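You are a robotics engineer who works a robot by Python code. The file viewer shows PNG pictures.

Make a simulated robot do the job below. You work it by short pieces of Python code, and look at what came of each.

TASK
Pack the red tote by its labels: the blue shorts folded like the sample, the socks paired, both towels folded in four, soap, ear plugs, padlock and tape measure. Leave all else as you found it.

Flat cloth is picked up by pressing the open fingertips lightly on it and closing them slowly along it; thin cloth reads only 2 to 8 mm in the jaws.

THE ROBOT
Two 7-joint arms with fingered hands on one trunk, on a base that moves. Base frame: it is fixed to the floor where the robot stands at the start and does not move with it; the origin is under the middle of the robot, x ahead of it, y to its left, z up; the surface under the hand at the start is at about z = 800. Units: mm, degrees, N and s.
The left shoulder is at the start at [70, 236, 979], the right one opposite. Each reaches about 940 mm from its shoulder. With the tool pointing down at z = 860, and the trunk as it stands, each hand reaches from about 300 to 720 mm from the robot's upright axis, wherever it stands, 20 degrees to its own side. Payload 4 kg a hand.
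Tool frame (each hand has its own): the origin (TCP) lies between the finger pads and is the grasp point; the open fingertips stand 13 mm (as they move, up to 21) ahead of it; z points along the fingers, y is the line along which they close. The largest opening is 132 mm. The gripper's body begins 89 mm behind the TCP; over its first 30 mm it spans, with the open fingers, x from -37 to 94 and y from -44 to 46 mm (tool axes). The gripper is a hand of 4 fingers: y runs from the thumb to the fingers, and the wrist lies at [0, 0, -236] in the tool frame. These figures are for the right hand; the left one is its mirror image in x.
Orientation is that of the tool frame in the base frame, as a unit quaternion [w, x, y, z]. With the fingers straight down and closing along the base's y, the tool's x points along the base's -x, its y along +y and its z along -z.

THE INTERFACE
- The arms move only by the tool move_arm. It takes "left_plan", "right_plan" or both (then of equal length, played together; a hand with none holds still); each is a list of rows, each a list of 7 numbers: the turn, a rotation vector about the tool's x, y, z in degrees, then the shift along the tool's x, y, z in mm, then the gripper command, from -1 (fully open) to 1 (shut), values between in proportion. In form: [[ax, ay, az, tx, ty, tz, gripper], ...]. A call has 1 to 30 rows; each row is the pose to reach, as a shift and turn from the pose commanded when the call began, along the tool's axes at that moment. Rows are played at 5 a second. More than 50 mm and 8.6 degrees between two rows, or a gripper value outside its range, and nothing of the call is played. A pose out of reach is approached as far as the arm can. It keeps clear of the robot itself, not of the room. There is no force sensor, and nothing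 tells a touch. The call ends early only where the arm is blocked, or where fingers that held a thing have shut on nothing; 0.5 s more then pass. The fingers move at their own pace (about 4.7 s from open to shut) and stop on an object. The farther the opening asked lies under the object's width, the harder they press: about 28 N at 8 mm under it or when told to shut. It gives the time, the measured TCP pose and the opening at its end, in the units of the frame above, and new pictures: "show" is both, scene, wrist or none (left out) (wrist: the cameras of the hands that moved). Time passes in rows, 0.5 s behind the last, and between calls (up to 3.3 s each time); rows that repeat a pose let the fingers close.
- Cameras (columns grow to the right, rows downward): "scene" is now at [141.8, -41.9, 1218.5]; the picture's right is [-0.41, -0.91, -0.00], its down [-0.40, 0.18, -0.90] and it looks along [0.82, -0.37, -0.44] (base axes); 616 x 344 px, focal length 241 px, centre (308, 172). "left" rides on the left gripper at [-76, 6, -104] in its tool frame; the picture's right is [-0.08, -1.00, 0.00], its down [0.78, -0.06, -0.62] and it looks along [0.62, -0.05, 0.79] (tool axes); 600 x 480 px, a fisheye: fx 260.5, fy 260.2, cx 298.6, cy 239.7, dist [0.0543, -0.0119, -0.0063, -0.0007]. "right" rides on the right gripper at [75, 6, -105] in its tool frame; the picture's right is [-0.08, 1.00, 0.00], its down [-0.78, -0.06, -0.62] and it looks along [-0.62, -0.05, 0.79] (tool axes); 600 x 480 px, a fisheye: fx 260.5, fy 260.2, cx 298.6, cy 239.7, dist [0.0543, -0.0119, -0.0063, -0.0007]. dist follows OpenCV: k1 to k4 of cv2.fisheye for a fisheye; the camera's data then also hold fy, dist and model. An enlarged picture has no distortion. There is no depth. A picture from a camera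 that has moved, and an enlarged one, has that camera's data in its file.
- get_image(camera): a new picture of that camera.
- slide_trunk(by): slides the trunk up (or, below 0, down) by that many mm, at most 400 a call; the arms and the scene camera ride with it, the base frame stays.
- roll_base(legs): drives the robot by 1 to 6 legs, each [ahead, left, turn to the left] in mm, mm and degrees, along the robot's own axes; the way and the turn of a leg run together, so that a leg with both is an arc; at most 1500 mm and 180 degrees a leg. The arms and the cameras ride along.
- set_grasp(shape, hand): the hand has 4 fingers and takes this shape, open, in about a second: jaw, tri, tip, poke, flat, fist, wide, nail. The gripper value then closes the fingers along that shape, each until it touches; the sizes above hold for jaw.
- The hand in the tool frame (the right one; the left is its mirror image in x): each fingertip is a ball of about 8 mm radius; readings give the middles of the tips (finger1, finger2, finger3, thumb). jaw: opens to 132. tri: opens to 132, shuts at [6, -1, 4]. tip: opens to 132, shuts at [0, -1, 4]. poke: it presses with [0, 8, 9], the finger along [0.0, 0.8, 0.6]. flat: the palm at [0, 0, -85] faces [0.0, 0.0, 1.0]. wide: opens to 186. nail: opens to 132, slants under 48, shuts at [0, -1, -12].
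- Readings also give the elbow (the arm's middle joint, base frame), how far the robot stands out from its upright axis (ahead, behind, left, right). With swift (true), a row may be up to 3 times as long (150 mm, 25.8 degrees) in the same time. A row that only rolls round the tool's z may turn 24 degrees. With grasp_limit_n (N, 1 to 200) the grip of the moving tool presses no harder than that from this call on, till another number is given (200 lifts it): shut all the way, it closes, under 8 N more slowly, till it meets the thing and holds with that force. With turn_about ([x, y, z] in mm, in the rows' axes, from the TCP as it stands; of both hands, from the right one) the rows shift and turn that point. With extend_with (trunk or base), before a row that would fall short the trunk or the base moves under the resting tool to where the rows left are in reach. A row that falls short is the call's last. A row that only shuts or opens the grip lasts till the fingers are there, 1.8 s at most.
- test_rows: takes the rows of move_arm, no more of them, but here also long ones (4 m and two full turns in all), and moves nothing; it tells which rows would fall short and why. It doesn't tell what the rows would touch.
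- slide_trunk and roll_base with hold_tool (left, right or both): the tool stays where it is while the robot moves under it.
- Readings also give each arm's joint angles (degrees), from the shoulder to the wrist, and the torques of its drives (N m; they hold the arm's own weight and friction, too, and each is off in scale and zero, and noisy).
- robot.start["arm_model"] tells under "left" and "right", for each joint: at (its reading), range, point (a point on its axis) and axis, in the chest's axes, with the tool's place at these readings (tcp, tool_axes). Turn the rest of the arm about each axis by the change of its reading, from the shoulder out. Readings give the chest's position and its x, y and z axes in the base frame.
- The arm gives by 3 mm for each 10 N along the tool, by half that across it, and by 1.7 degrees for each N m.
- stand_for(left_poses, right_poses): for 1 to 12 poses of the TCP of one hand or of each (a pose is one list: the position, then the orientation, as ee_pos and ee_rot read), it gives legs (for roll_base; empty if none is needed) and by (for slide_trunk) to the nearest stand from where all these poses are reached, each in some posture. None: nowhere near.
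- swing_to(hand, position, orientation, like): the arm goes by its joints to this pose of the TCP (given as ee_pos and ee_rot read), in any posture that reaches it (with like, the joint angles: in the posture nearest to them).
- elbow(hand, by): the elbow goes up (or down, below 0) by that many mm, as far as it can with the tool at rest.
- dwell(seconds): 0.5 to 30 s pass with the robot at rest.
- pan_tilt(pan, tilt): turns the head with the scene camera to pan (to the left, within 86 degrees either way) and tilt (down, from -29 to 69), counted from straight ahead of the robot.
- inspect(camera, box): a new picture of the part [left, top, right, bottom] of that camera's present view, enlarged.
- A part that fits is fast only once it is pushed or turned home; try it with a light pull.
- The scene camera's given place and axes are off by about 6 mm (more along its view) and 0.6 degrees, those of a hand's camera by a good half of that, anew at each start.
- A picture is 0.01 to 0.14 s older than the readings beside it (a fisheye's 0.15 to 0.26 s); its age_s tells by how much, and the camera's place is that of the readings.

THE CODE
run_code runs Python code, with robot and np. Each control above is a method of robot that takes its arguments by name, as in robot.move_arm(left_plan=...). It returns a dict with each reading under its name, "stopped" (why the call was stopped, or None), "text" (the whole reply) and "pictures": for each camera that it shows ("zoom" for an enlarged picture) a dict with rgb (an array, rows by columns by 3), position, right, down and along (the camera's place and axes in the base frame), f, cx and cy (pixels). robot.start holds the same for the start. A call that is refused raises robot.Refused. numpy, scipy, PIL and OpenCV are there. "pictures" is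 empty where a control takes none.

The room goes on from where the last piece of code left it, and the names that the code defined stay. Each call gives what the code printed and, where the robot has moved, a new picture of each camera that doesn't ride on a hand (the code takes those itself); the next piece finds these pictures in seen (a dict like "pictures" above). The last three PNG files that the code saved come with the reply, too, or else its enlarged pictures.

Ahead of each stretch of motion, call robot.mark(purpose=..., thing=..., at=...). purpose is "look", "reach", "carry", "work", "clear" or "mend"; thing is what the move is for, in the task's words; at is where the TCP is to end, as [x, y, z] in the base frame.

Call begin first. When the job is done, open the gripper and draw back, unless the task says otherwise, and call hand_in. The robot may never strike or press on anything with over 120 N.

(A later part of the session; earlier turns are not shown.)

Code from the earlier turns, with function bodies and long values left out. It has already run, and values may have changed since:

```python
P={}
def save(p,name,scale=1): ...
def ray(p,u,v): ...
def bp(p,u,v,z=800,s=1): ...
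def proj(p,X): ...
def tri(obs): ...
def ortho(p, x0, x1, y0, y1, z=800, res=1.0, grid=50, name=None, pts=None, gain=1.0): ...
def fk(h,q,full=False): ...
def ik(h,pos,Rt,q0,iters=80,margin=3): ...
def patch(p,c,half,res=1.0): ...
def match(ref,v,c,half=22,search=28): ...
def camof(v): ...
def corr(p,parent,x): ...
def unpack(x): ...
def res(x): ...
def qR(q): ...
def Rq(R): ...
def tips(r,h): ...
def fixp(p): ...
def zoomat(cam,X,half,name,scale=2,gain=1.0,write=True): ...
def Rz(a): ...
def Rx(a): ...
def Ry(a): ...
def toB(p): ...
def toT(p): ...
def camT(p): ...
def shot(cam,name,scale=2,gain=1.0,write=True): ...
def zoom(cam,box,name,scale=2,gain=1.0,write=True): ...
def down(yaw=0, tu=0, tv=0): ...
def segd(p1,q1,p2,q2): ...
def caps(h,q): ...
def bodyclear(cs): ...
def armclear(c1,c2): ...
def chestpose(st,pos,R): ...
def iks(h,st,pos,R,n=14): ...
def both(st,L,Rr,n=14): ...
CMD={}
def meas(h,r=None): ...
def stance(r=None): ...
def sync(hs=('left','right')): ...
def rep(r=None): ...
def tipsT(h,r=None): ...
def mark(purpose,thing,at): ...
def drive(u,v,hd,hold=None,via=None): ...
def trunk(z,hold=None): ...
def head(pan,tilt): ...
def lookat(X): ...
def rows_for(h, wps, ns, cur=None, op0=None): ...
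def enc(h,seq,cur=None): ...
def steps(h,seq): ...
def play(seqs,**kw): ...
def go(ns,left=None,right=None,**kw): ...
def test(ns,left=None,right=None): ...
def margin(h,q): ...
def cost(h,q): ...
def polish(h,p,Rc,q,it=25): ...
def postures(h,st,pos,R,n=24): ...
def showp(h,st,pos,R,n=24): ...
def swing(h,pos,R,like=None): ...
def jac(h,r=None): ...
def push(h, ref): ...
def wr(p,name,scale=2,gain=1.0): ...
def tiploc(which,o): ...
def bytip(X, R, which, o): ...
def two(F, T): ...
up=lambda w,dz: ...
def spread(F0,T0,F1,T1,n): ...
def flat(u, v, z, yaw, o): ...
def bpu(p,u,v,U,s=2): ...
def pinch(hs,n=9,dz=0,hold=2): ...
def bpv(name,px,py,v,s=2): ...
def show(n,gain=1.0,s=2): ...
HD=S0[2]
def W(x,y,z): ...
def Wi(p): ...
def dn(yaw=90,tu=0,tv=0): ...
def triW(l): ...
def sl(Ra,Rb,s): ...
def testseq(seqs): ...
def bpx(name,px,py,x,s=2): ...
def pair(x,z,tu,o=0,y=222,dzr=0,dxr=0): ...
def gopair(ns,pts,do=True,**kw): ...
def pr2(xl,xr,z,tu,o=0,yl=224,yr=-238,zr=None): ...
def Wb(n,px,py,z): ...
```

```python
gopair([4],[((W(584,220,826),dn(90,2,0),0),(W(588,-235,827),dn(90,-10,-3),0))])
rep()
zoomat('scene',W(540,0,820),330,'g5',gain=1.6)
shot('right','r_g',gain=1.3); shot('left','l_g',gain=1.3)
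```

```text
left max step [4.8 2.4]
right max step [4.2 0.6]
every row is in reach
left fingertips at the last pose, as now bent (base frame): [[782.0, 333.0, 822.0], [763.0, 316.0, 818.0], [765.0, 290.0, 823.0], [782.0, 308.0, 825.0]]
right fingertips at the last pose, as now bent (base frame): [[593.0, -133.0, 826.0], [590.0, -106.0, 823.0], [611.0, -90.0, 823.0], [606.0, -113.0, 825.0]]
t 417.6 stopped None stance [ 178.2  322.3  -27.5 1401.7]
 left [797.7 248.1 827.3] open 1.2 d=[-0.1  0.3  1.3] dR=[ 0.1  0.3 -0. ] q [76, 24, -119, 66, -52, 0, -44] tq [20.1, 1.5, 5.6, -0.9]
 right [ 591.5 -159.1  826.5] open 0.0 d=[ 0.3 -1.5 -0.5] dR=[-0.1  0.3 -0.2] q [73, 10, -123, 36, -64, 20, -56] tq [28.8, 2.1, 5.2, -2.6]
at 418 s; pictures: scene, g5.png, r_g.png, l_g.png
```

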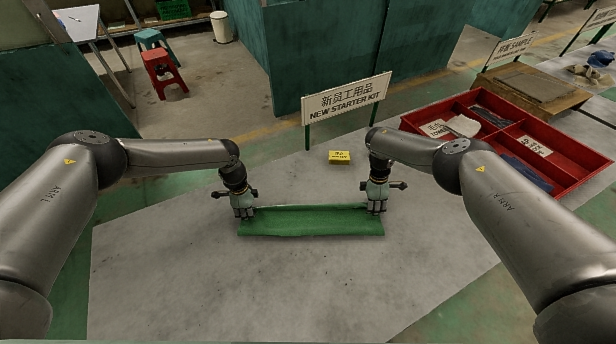

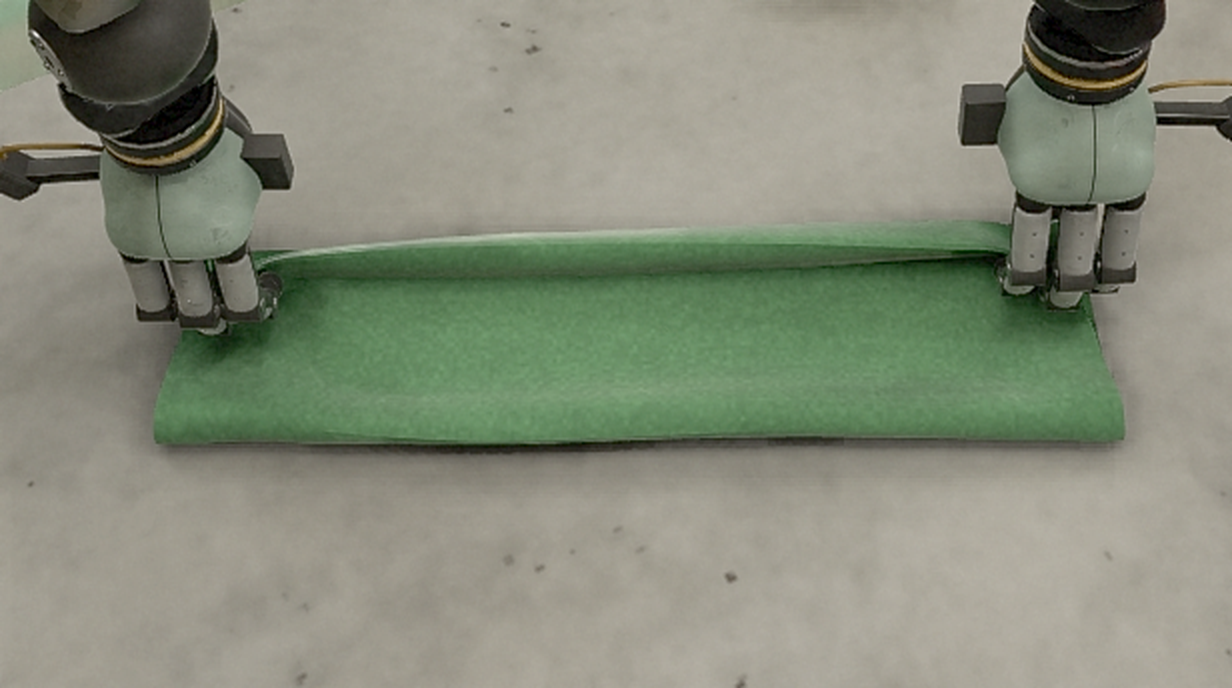

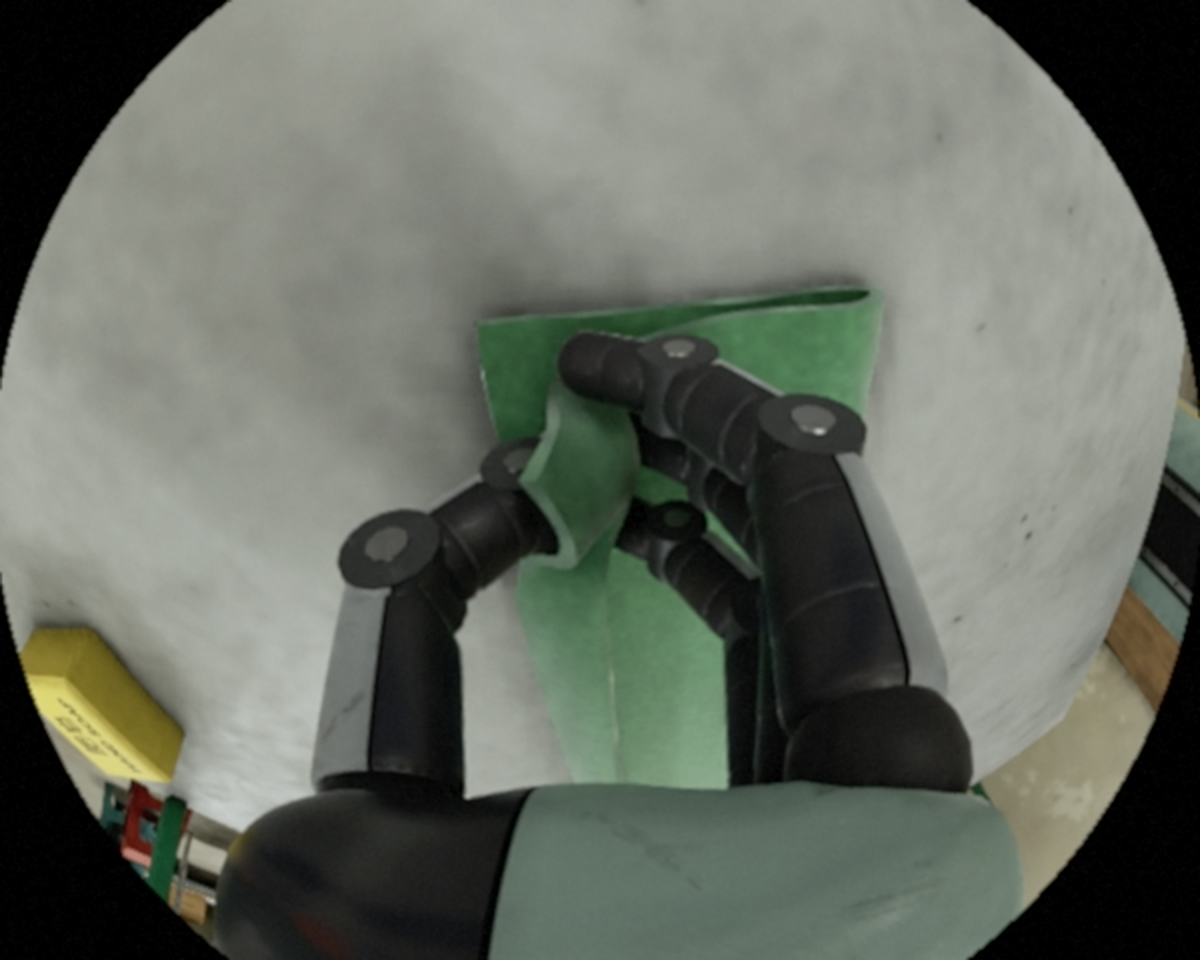

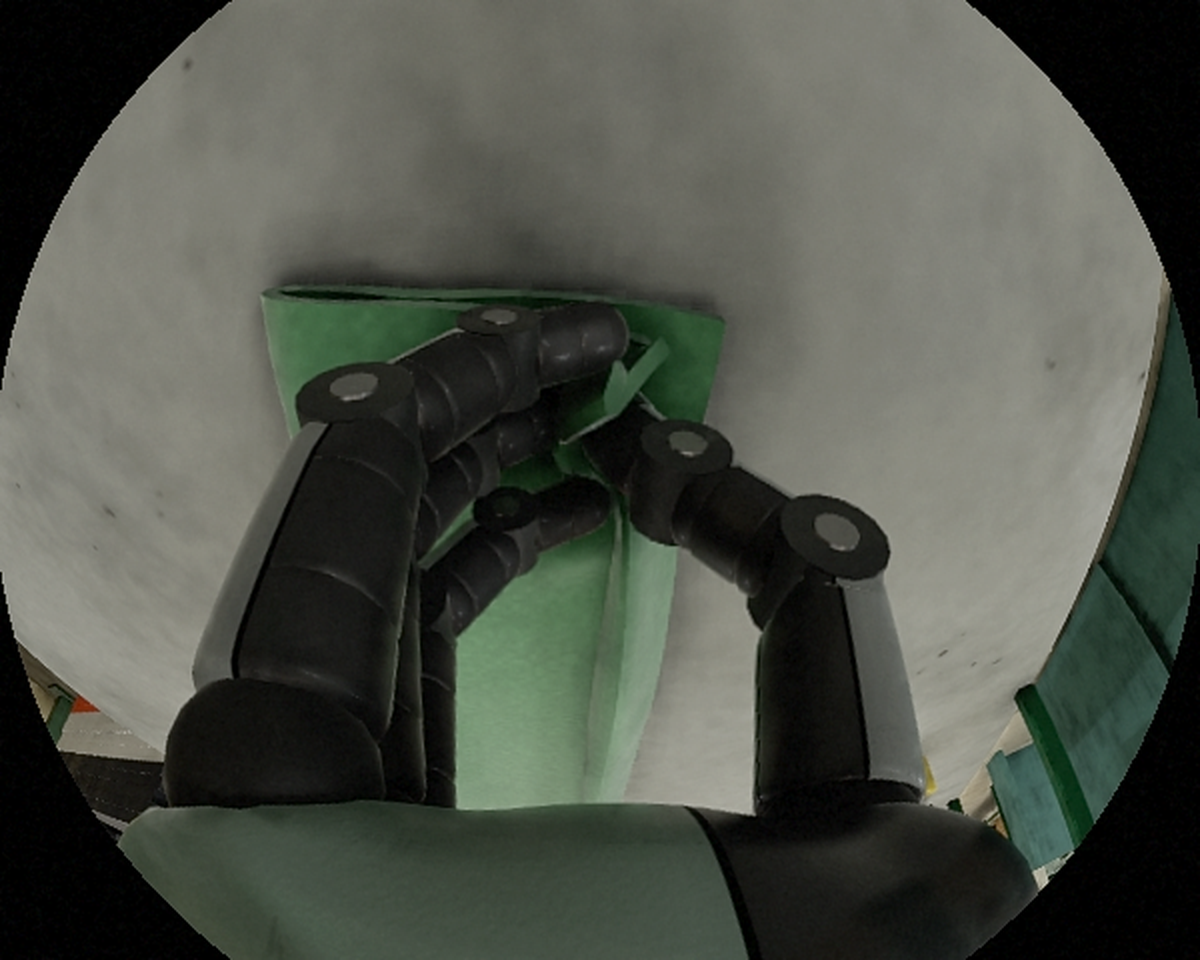

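```python
mark('clear','green towel',W(560,-330,900))
pts=[((W(586,222,828),dn(90,0,0),40),(W(594,-238,827),dn(90,-4,-3),42)),
     ((W(588,262,838),dn(90,0,0),50),(W(598,-292,834),dn(90,0,0),52)),
     ((W(570,290,900),dn(90,0,0),56),(W(570,-320,900),dn(90,0,0),56))]
gopair([7,4,4],pts)
rep()
zoomat('scene',W(550,0,810),330,'g5',gain=1.6)
shot('right','r_g',gain=1.3); shot('left','l_g',gain=1.3)
```

```text
left max step [22.8  0.5]
right max step [25.7  1.7]
every row is in reach
left fingertips at the last pose, as now bent (base frame): [[797.0, 403.0, 897.0], [778.0, 386.0, 893.0], [780.0, 360.0, 898.0], [795.0, 378.0, 899.0]]
right fingertips at the last pose, as now bent (base frame): [[544.0, -204.0, 898.0], [541.0, -177.0, 894.0], [561.0, -161.0, 898.0], [556.0, -184.0, 899.0]]
t 422.4 stopped None stance [ 178.2  322.3  -27.5 1401.2]
 left [817.5 316.7 900. ] open 55.8 d=[-0.3  0.4 -0. ] dR=[0.  0.2 0.2] q [86, 36, -121, 79, -57, 3, -46] tq [20.6, 0.3, 6.9, -0.8]
 right [ 534.9 -225.3  900.4] open 54.8 d=[-1.2 -0.5  0.4] dR=[ 0.   0.2 -0.3] q [85, 40, -118, 77, -58, 3, -51] tq [25.1, 1.3, 9.6, -1.7]
at 422 s; pictures: scene, g5.png, r_g.png, l_g.png
```

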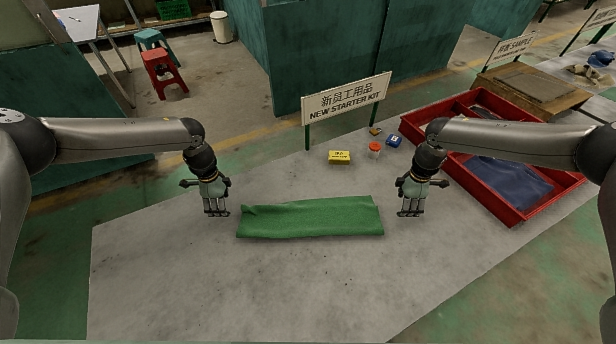

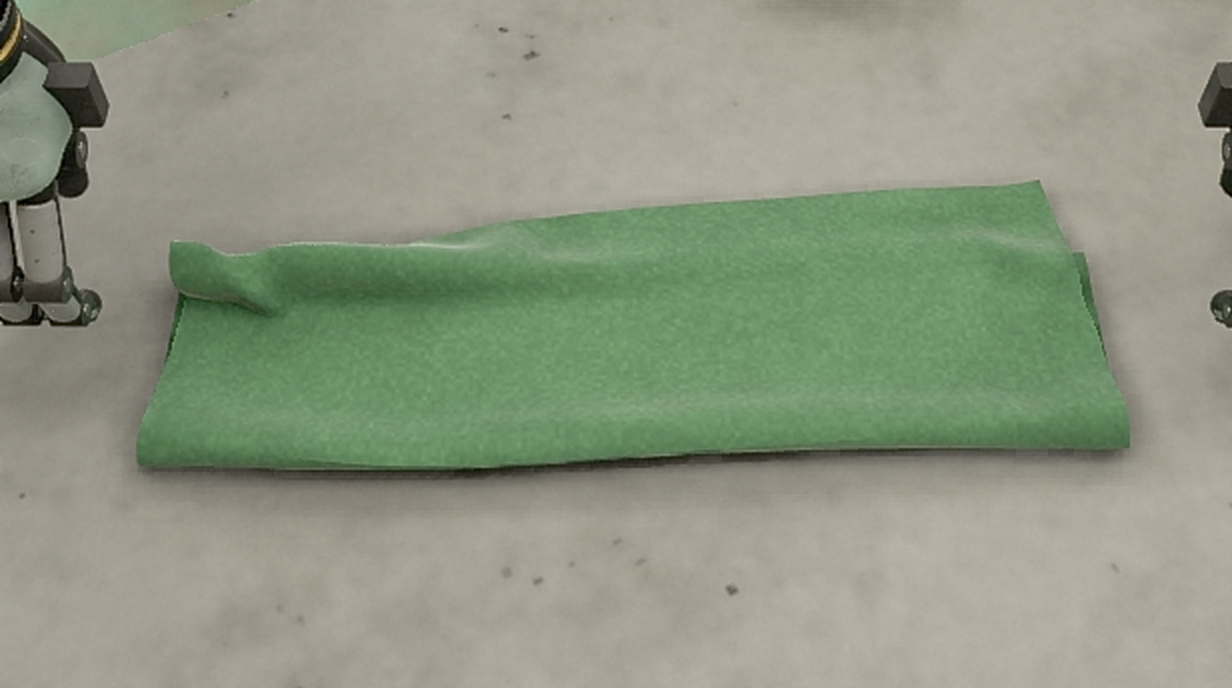

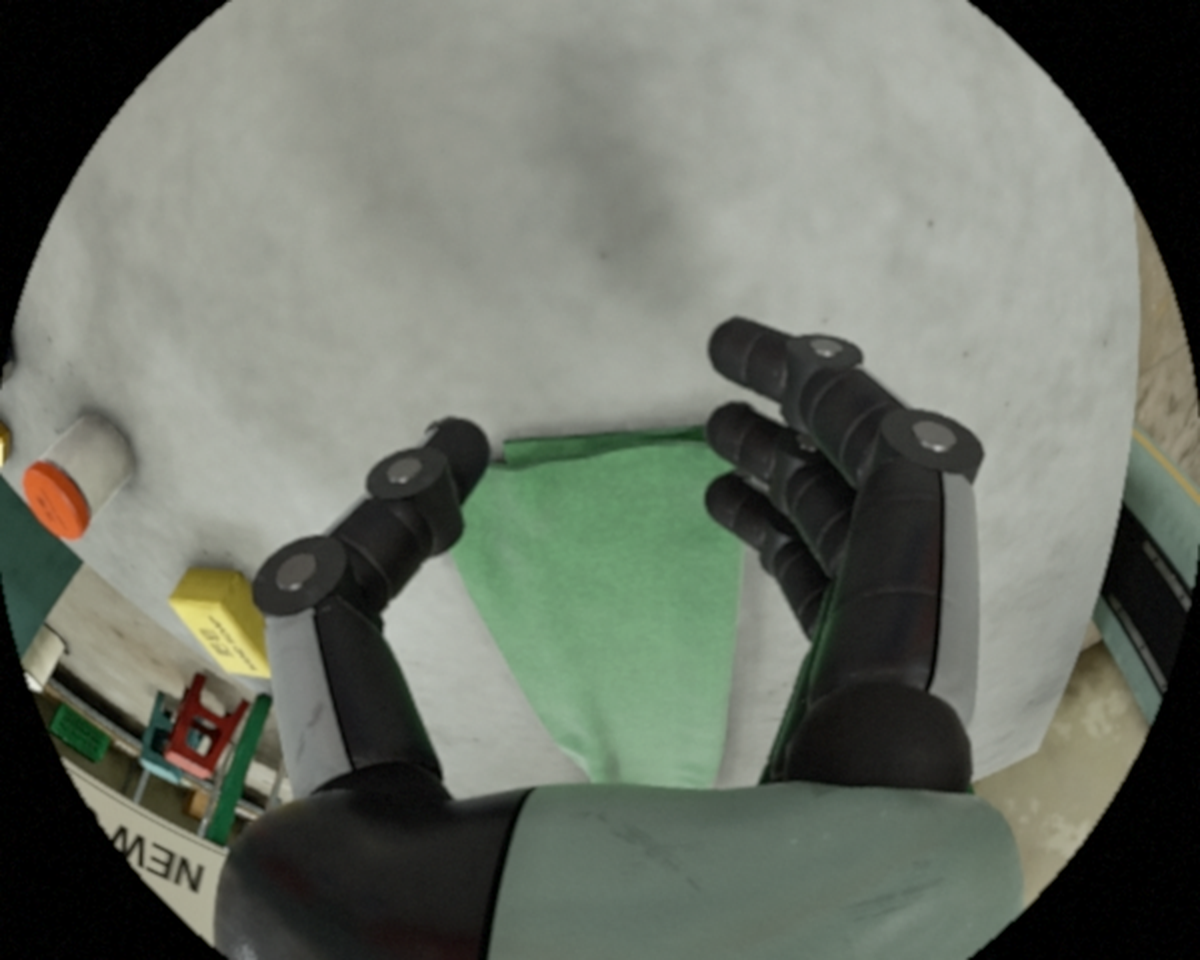

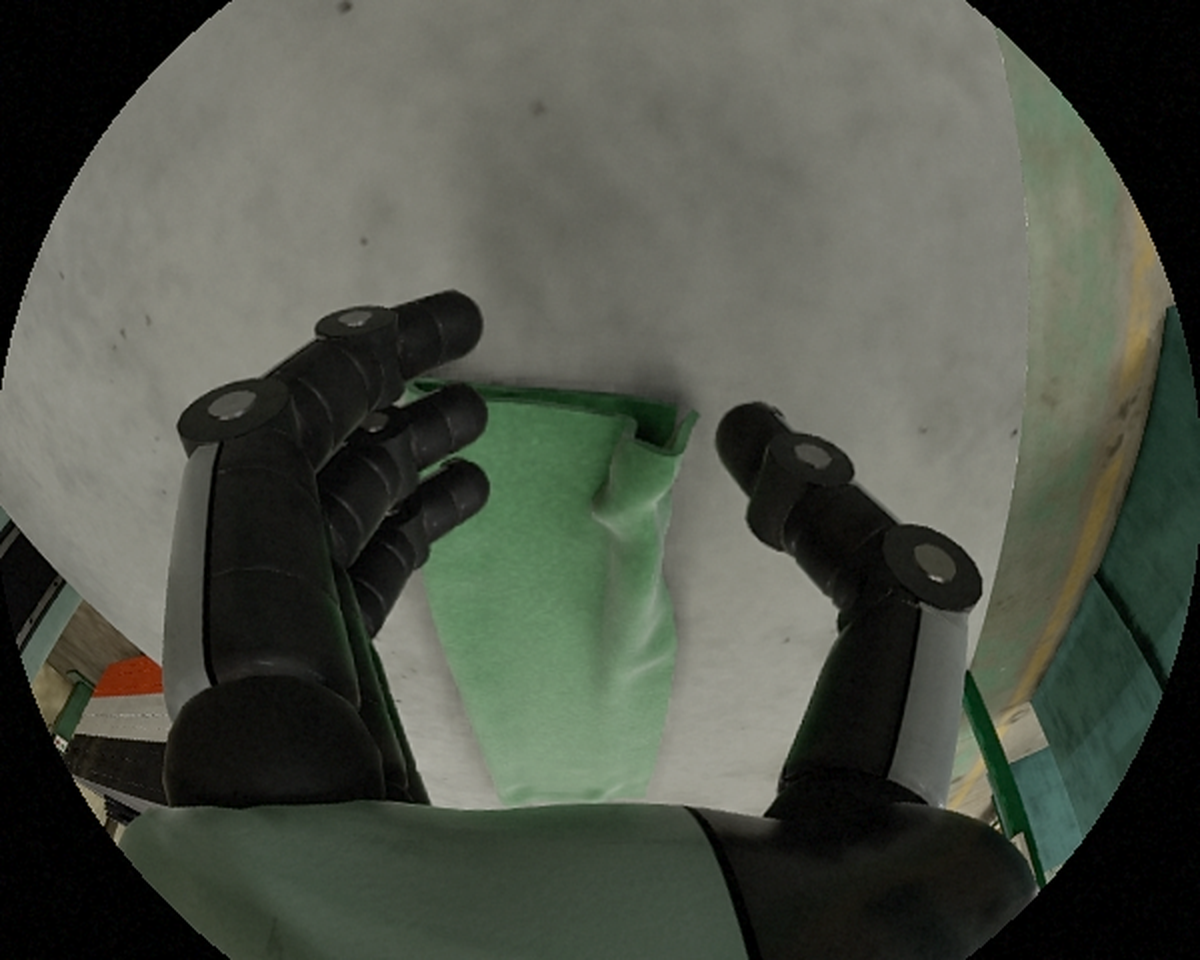

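```python
def orthoW(n,x0,x1,y0,y1,z,res=0.5,grid=20,name=None,gain=1.0,pts=None):
    p=dict(P[n]); Q=Rz(HD).T
    p['position']=Wi(p['position'])
    for k in ('right','down','along'): p[k]=Q@p[k]
    return ortho(p,x0,x1,y0,y1,z=z,res=res,grid=grid,name=name,gain=gain,pts=None if pts is None else [Wi(q) for q in pts])
orthoW('g5',450,700,-300,280,807,res=0.45,grid=25,name='o_g',gain=1.5)
zoomat('left',W(600,220,815),70,'g5l',gain=1.4)
zoomat('right',W(610,-250,810),70,'g5r',gain=1.2)
```

```text
at 422 s; pictures: o_g.png, g5l.png, g5r.png
```

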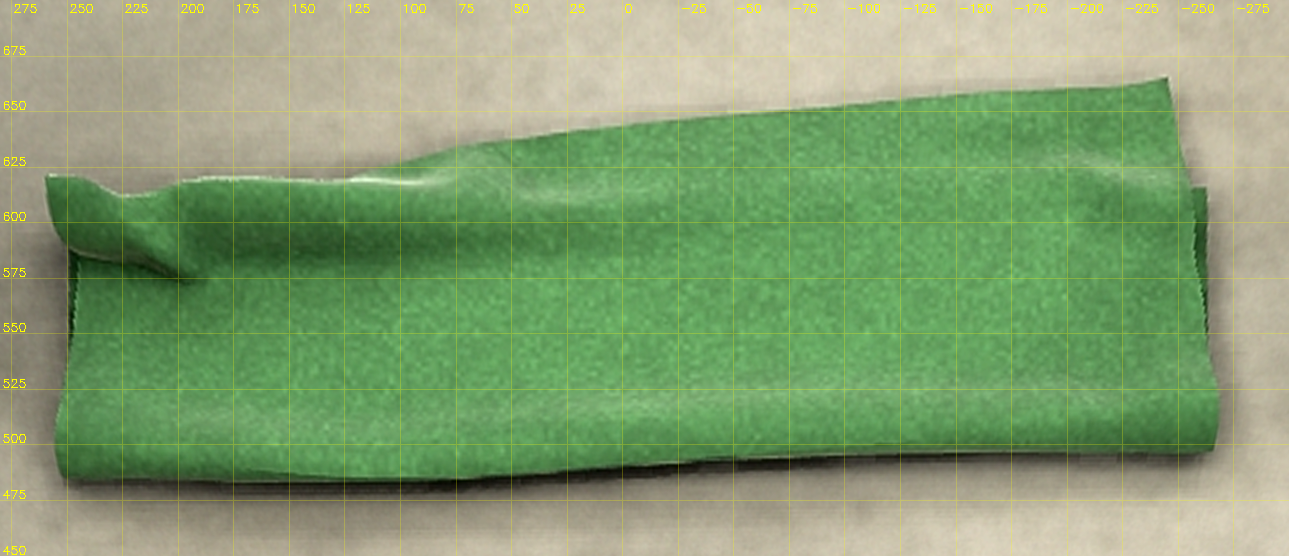

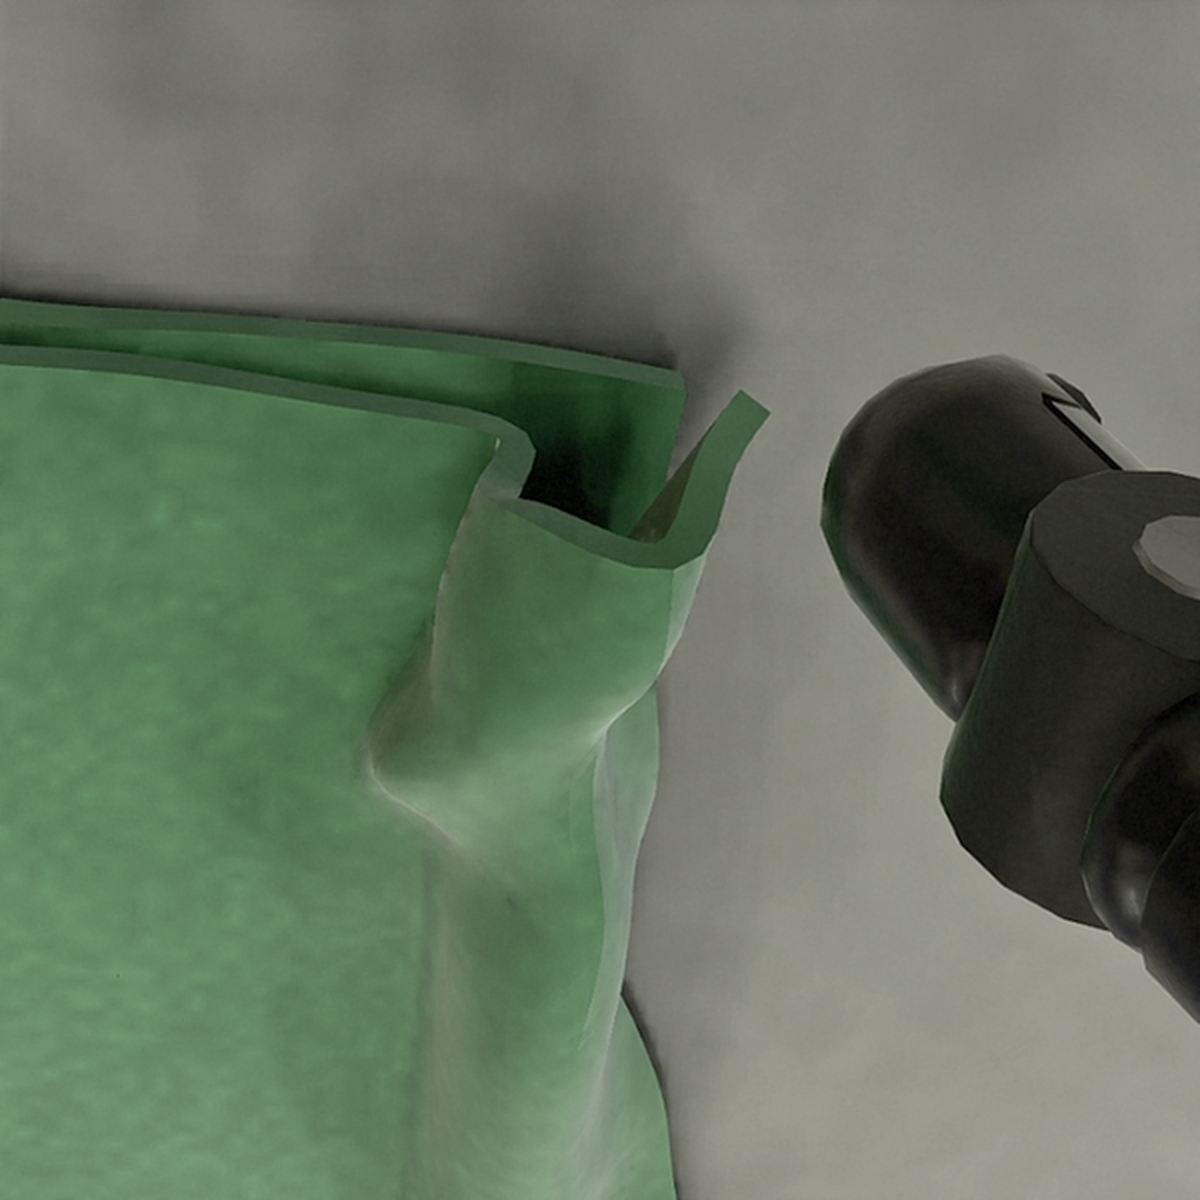

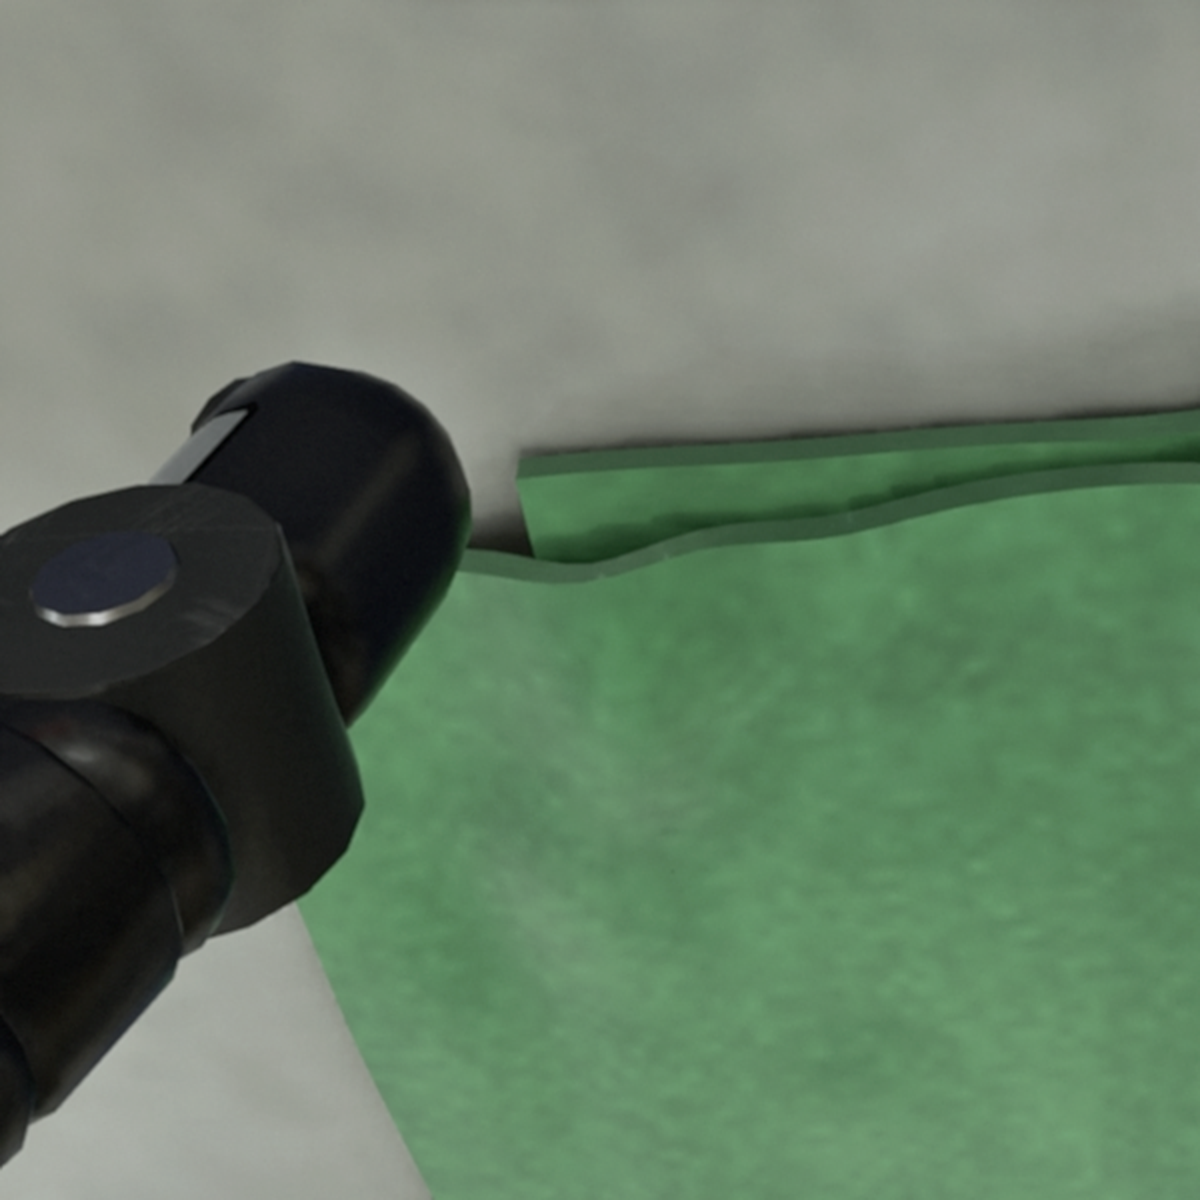

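```python
def twoW(F,T): return two(W(*F),W(*T))
y=-205
a=twoW((545,y,812),(612,y,832)); b=twoW((520,y,812.5),(587,y,832.5))
w=[up(a,25),a,b]
ns=[6,3,5]
r=test(ns,right=w)
if 'short' not in r['text']:
    mark('mend','green towel',b[0])
    go(ns,right=w,grasp_limit_n=200)
    rep(); print([Wi(t).round(1).tolist() for t in tipsT('right')])
    shot('right','r_g',gain=1.3)
    zoomat('scene',W(550,0,810),330,'g5',gain=1.6,write=False)
    orthoW('g5',450,700,-300,280,807,res=0.45,grid=25,name='o_g',gain=1.5)
    orthoW('r_g',450,700,-300,-100,807,res=0.45,grid=25,name='o_r',gain=1.3)
```

```text
right max step [31.3  4. ]
every row is in reach
right fingertips at the last pose, as now bent (base frame): [[542.0, -78.0, 820.0], [551.0, -57.0, 820.0], [559.0, -36.0, 820.0], [615.0, -84.0, 840.0]]
t 426.1 stopped None stance [ 178.2  322.3  -27.5 1400.4]
 left [818.  316.8 899.6] open 55.8 d=[ 0.2  0.5 -0.4] dR=[0.  0.2 0.2] q [86, 36, -120, 79, -57, 3, -46] tq [20.8, 0.7, 7.0, -1.1]
 right [ 574.4 -115.4  834. ] open 53.4 d=[ 1.2 -1.  -0.5] dR=[-0.2  0.3 -0.2] q [76, 34, -118, 88, -44, -23, -39] tq [23.2, 1.9, 9.7, -0.1]
[[520.6, -228.3, 820.6], [521.3, -205.0, 819.5], [520.3, -181.6, 821.1], [590.2, -206.3, 839.7]]
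at 426 s; pictures: scene, r_g.png, o_g.png, o_r.png
```

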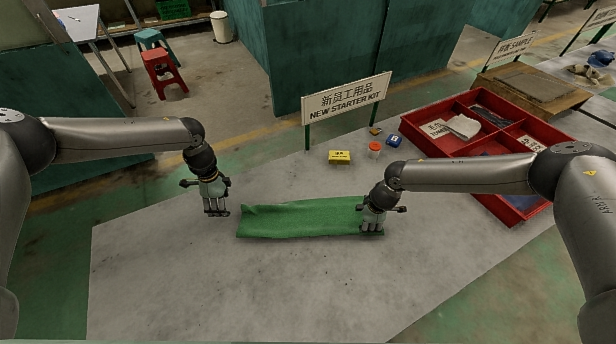

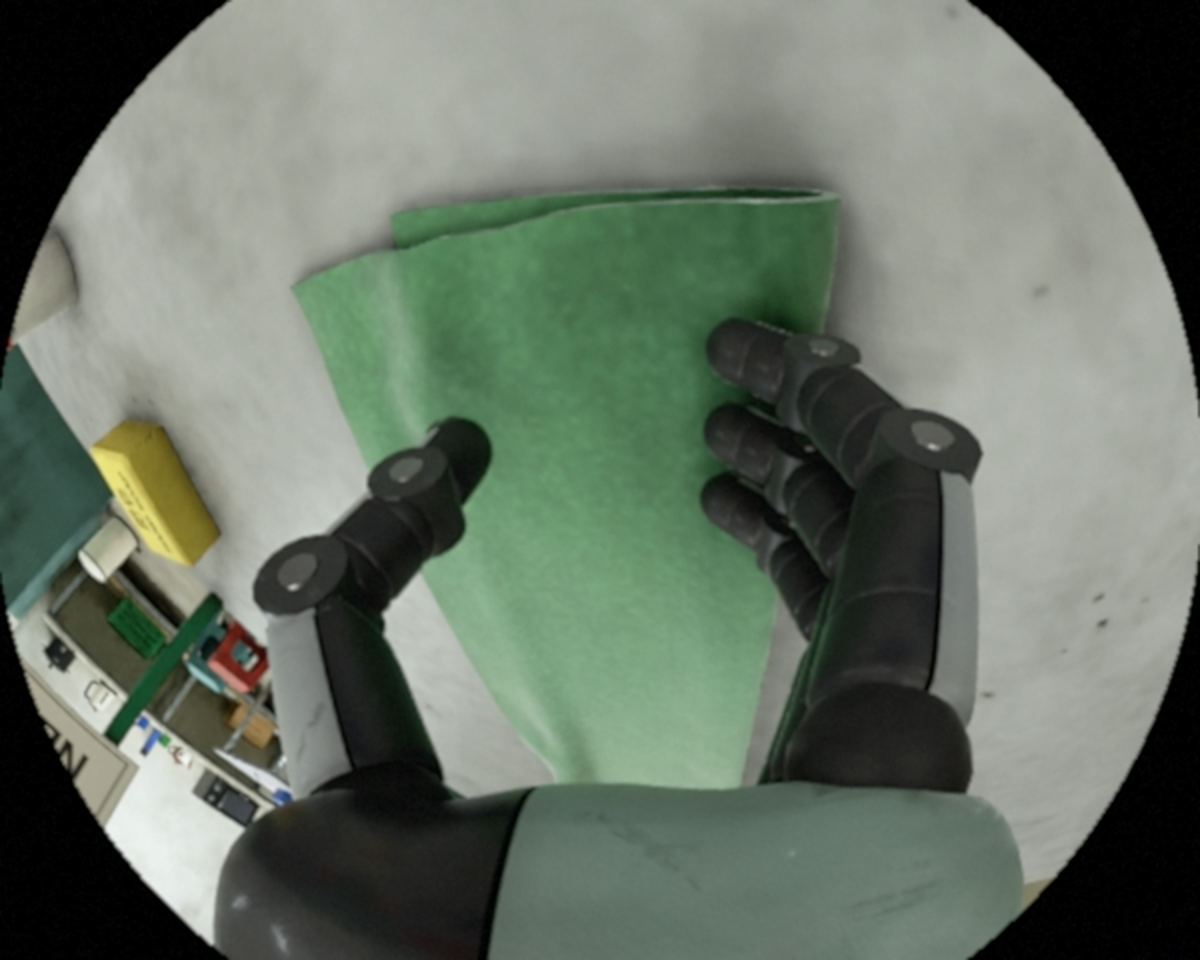

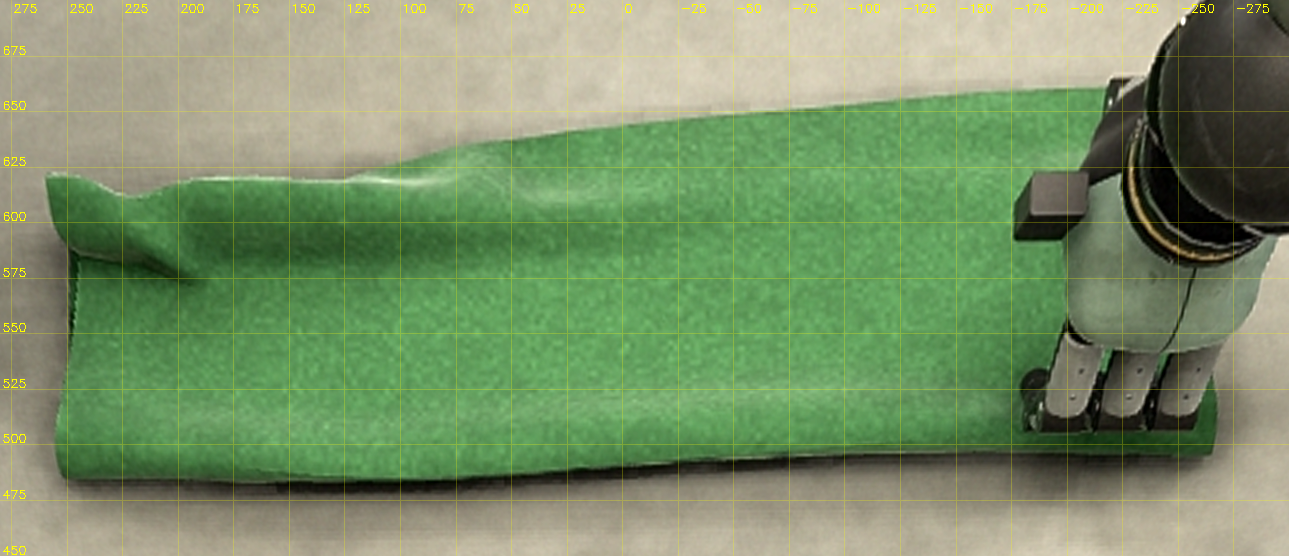

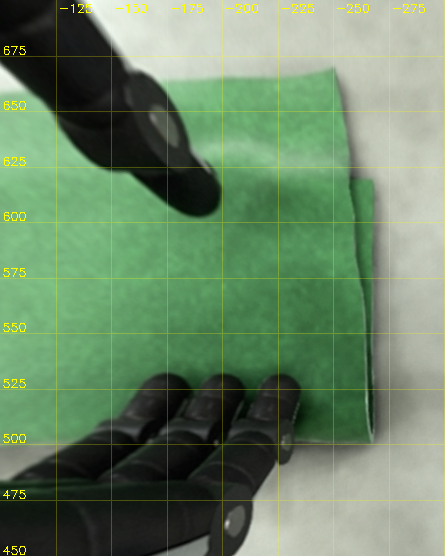

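```python
rep()
zoomat('right',W(612,-262,806),45,'g5r',gain=1.2)
orthoW('g5r',560,680,-300,-210,805,res=0.15,grid=10,name='o_r',gain=1.3)
```

```text
t 426.1 stopped None stance [ 178.2  322.3  -27.5 1400.4]
 left [818.  316.8 899.6] open 55.8 d=[ 0.2  0.5 -0.4] dR=[0.  0.2 0.2] q [86, 36, -120, 79, -57, 3, -46] tq [20.8, 0.7, 7.0, -1.1]
 right [ 574.4 -115.4  834. ] open 53.4 d=[ 1.2 -1.  -0.5] dR=[-0.2  0.3 -0.2] q [76, 34, -118, 88, -44, -23, -39] tq [23.2, 1.9, 9.7, -0.1]
at 426 s; pictures: g5r.png, o_r.png
```

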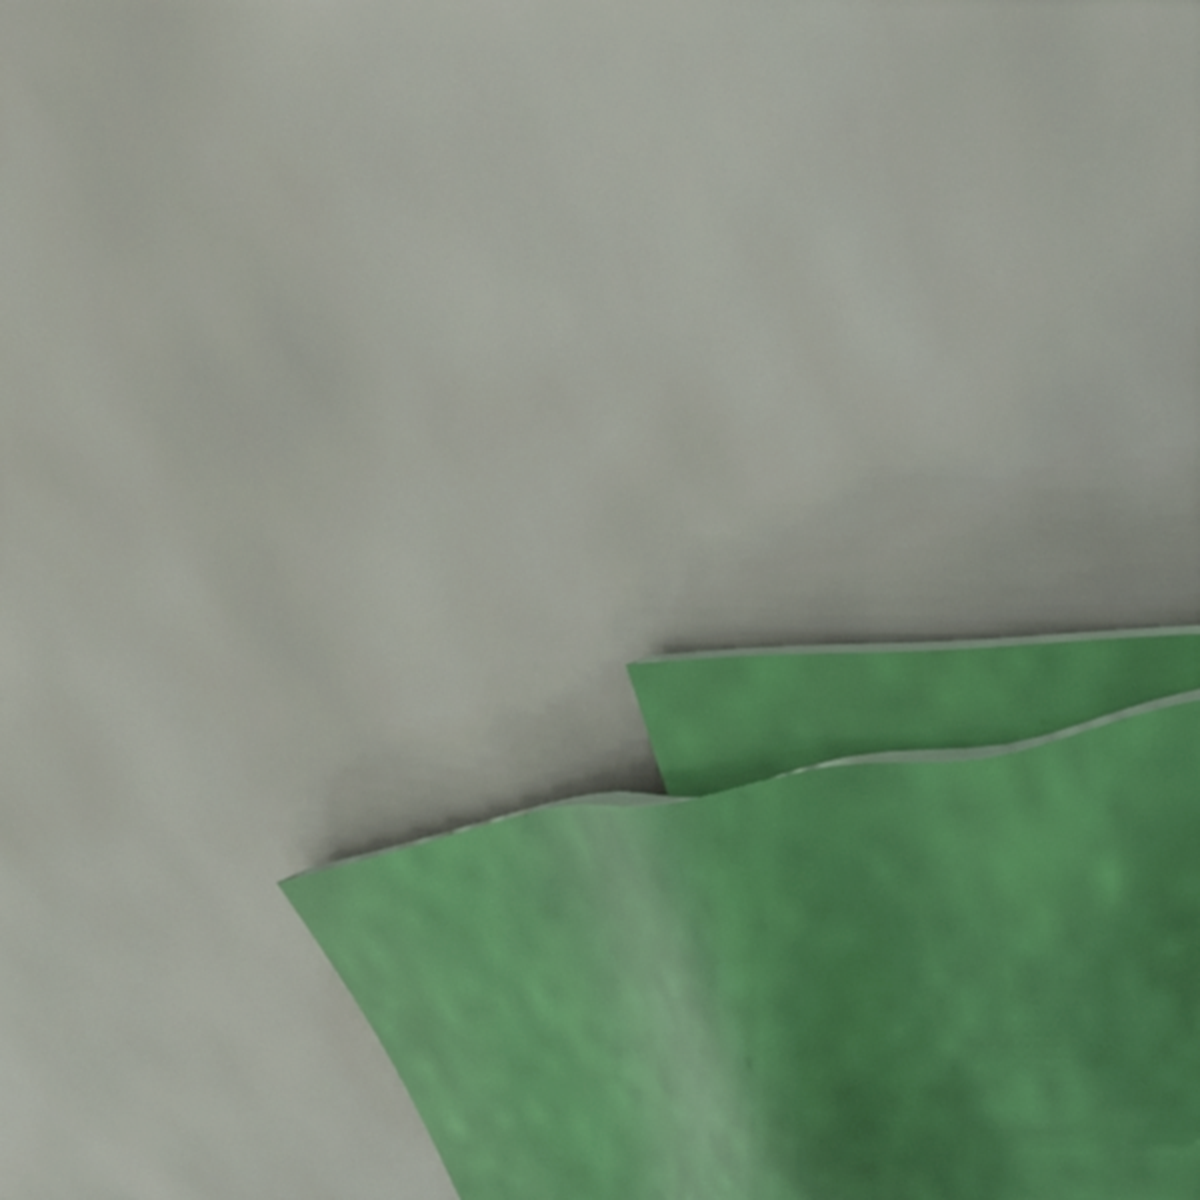

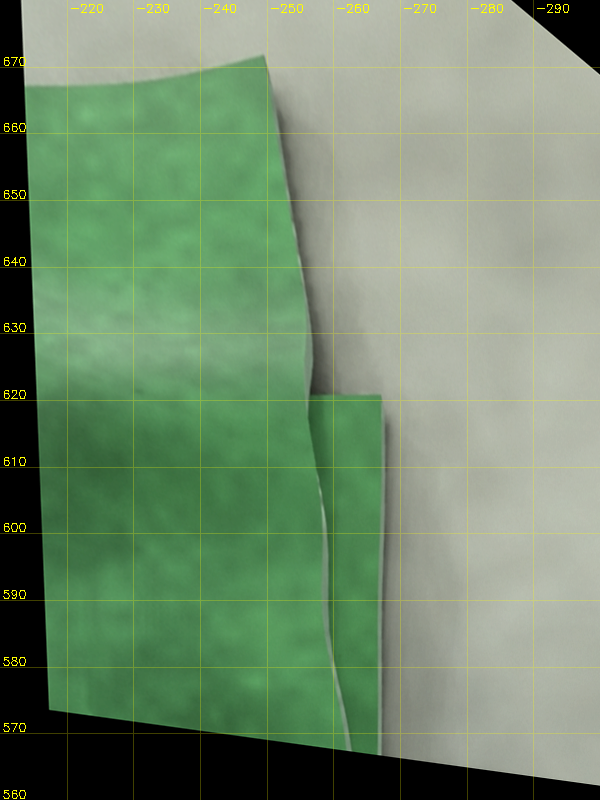

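```python
T0=(610,-265.5,802.5); F0=(566,-220,808)
a=twoW(F0,T0); p,R=CMD['right']
w=[(p+[0,0,14],sl(R,a[1],0.2),None),up(a,20),up(a,7)]
ns=[2,7,2]
r=test(ns,right=w)
if 'short' not in r['text']:
    mark('mend','green towel',a[0])
    go(ns,right=w)
    rep(); tp=tipsT('right'); print([Wi(t).round(1).tolist() for t in tp])
    shot('right','r_g',gain=1.3)
    zoomat('right',W(612,-262,806),45,'g5r',gain=1.2)
    orthoW('g5r',560,680,-300,-210,805,res=0.15,grid=10,name='o_r',gain=1.3,pts=tp)
```

```text
right max step [11.2  7.7]
every row is in reach
right fingertips at the last pose, as now bent (base frame): [[565.0, -94.0, 823.0], [587.0, -86.0, 823.0], [608.0, -78.0, 823.0], [612.0, -153.0, 816.0]]
t 429.3 stopped None stance [ 178.2  322.3  -27.5 1400.4]
 left [818.3 317.  899.6] open 55.8 d=[ 0.6  0.6 -0.4] dR=[0.  0.2 0.2] q [86, 36, -120, 79, -57, 3, -46] tq [20.4, 0.1, 7.2, -1.1]
 right [ 588.8 -165.9  824.1] open 46.4 d=[ 1.1 -1.3 -0.4] dR=[-0.1 -0.1 -0.3] q [70, 24, -106, 50, -62, 7, -16] tq [26.7, 2.7, 7.9, -0.9]
[[551.6, -236.5, 822.4], [566.5, -219.5, 822.2], [584.0, -204.5, 822.6], [612.8, -267.8, 816.0]]
at 429 s; pictures: scene, r_g.png, g5r.png, o_r.png
```

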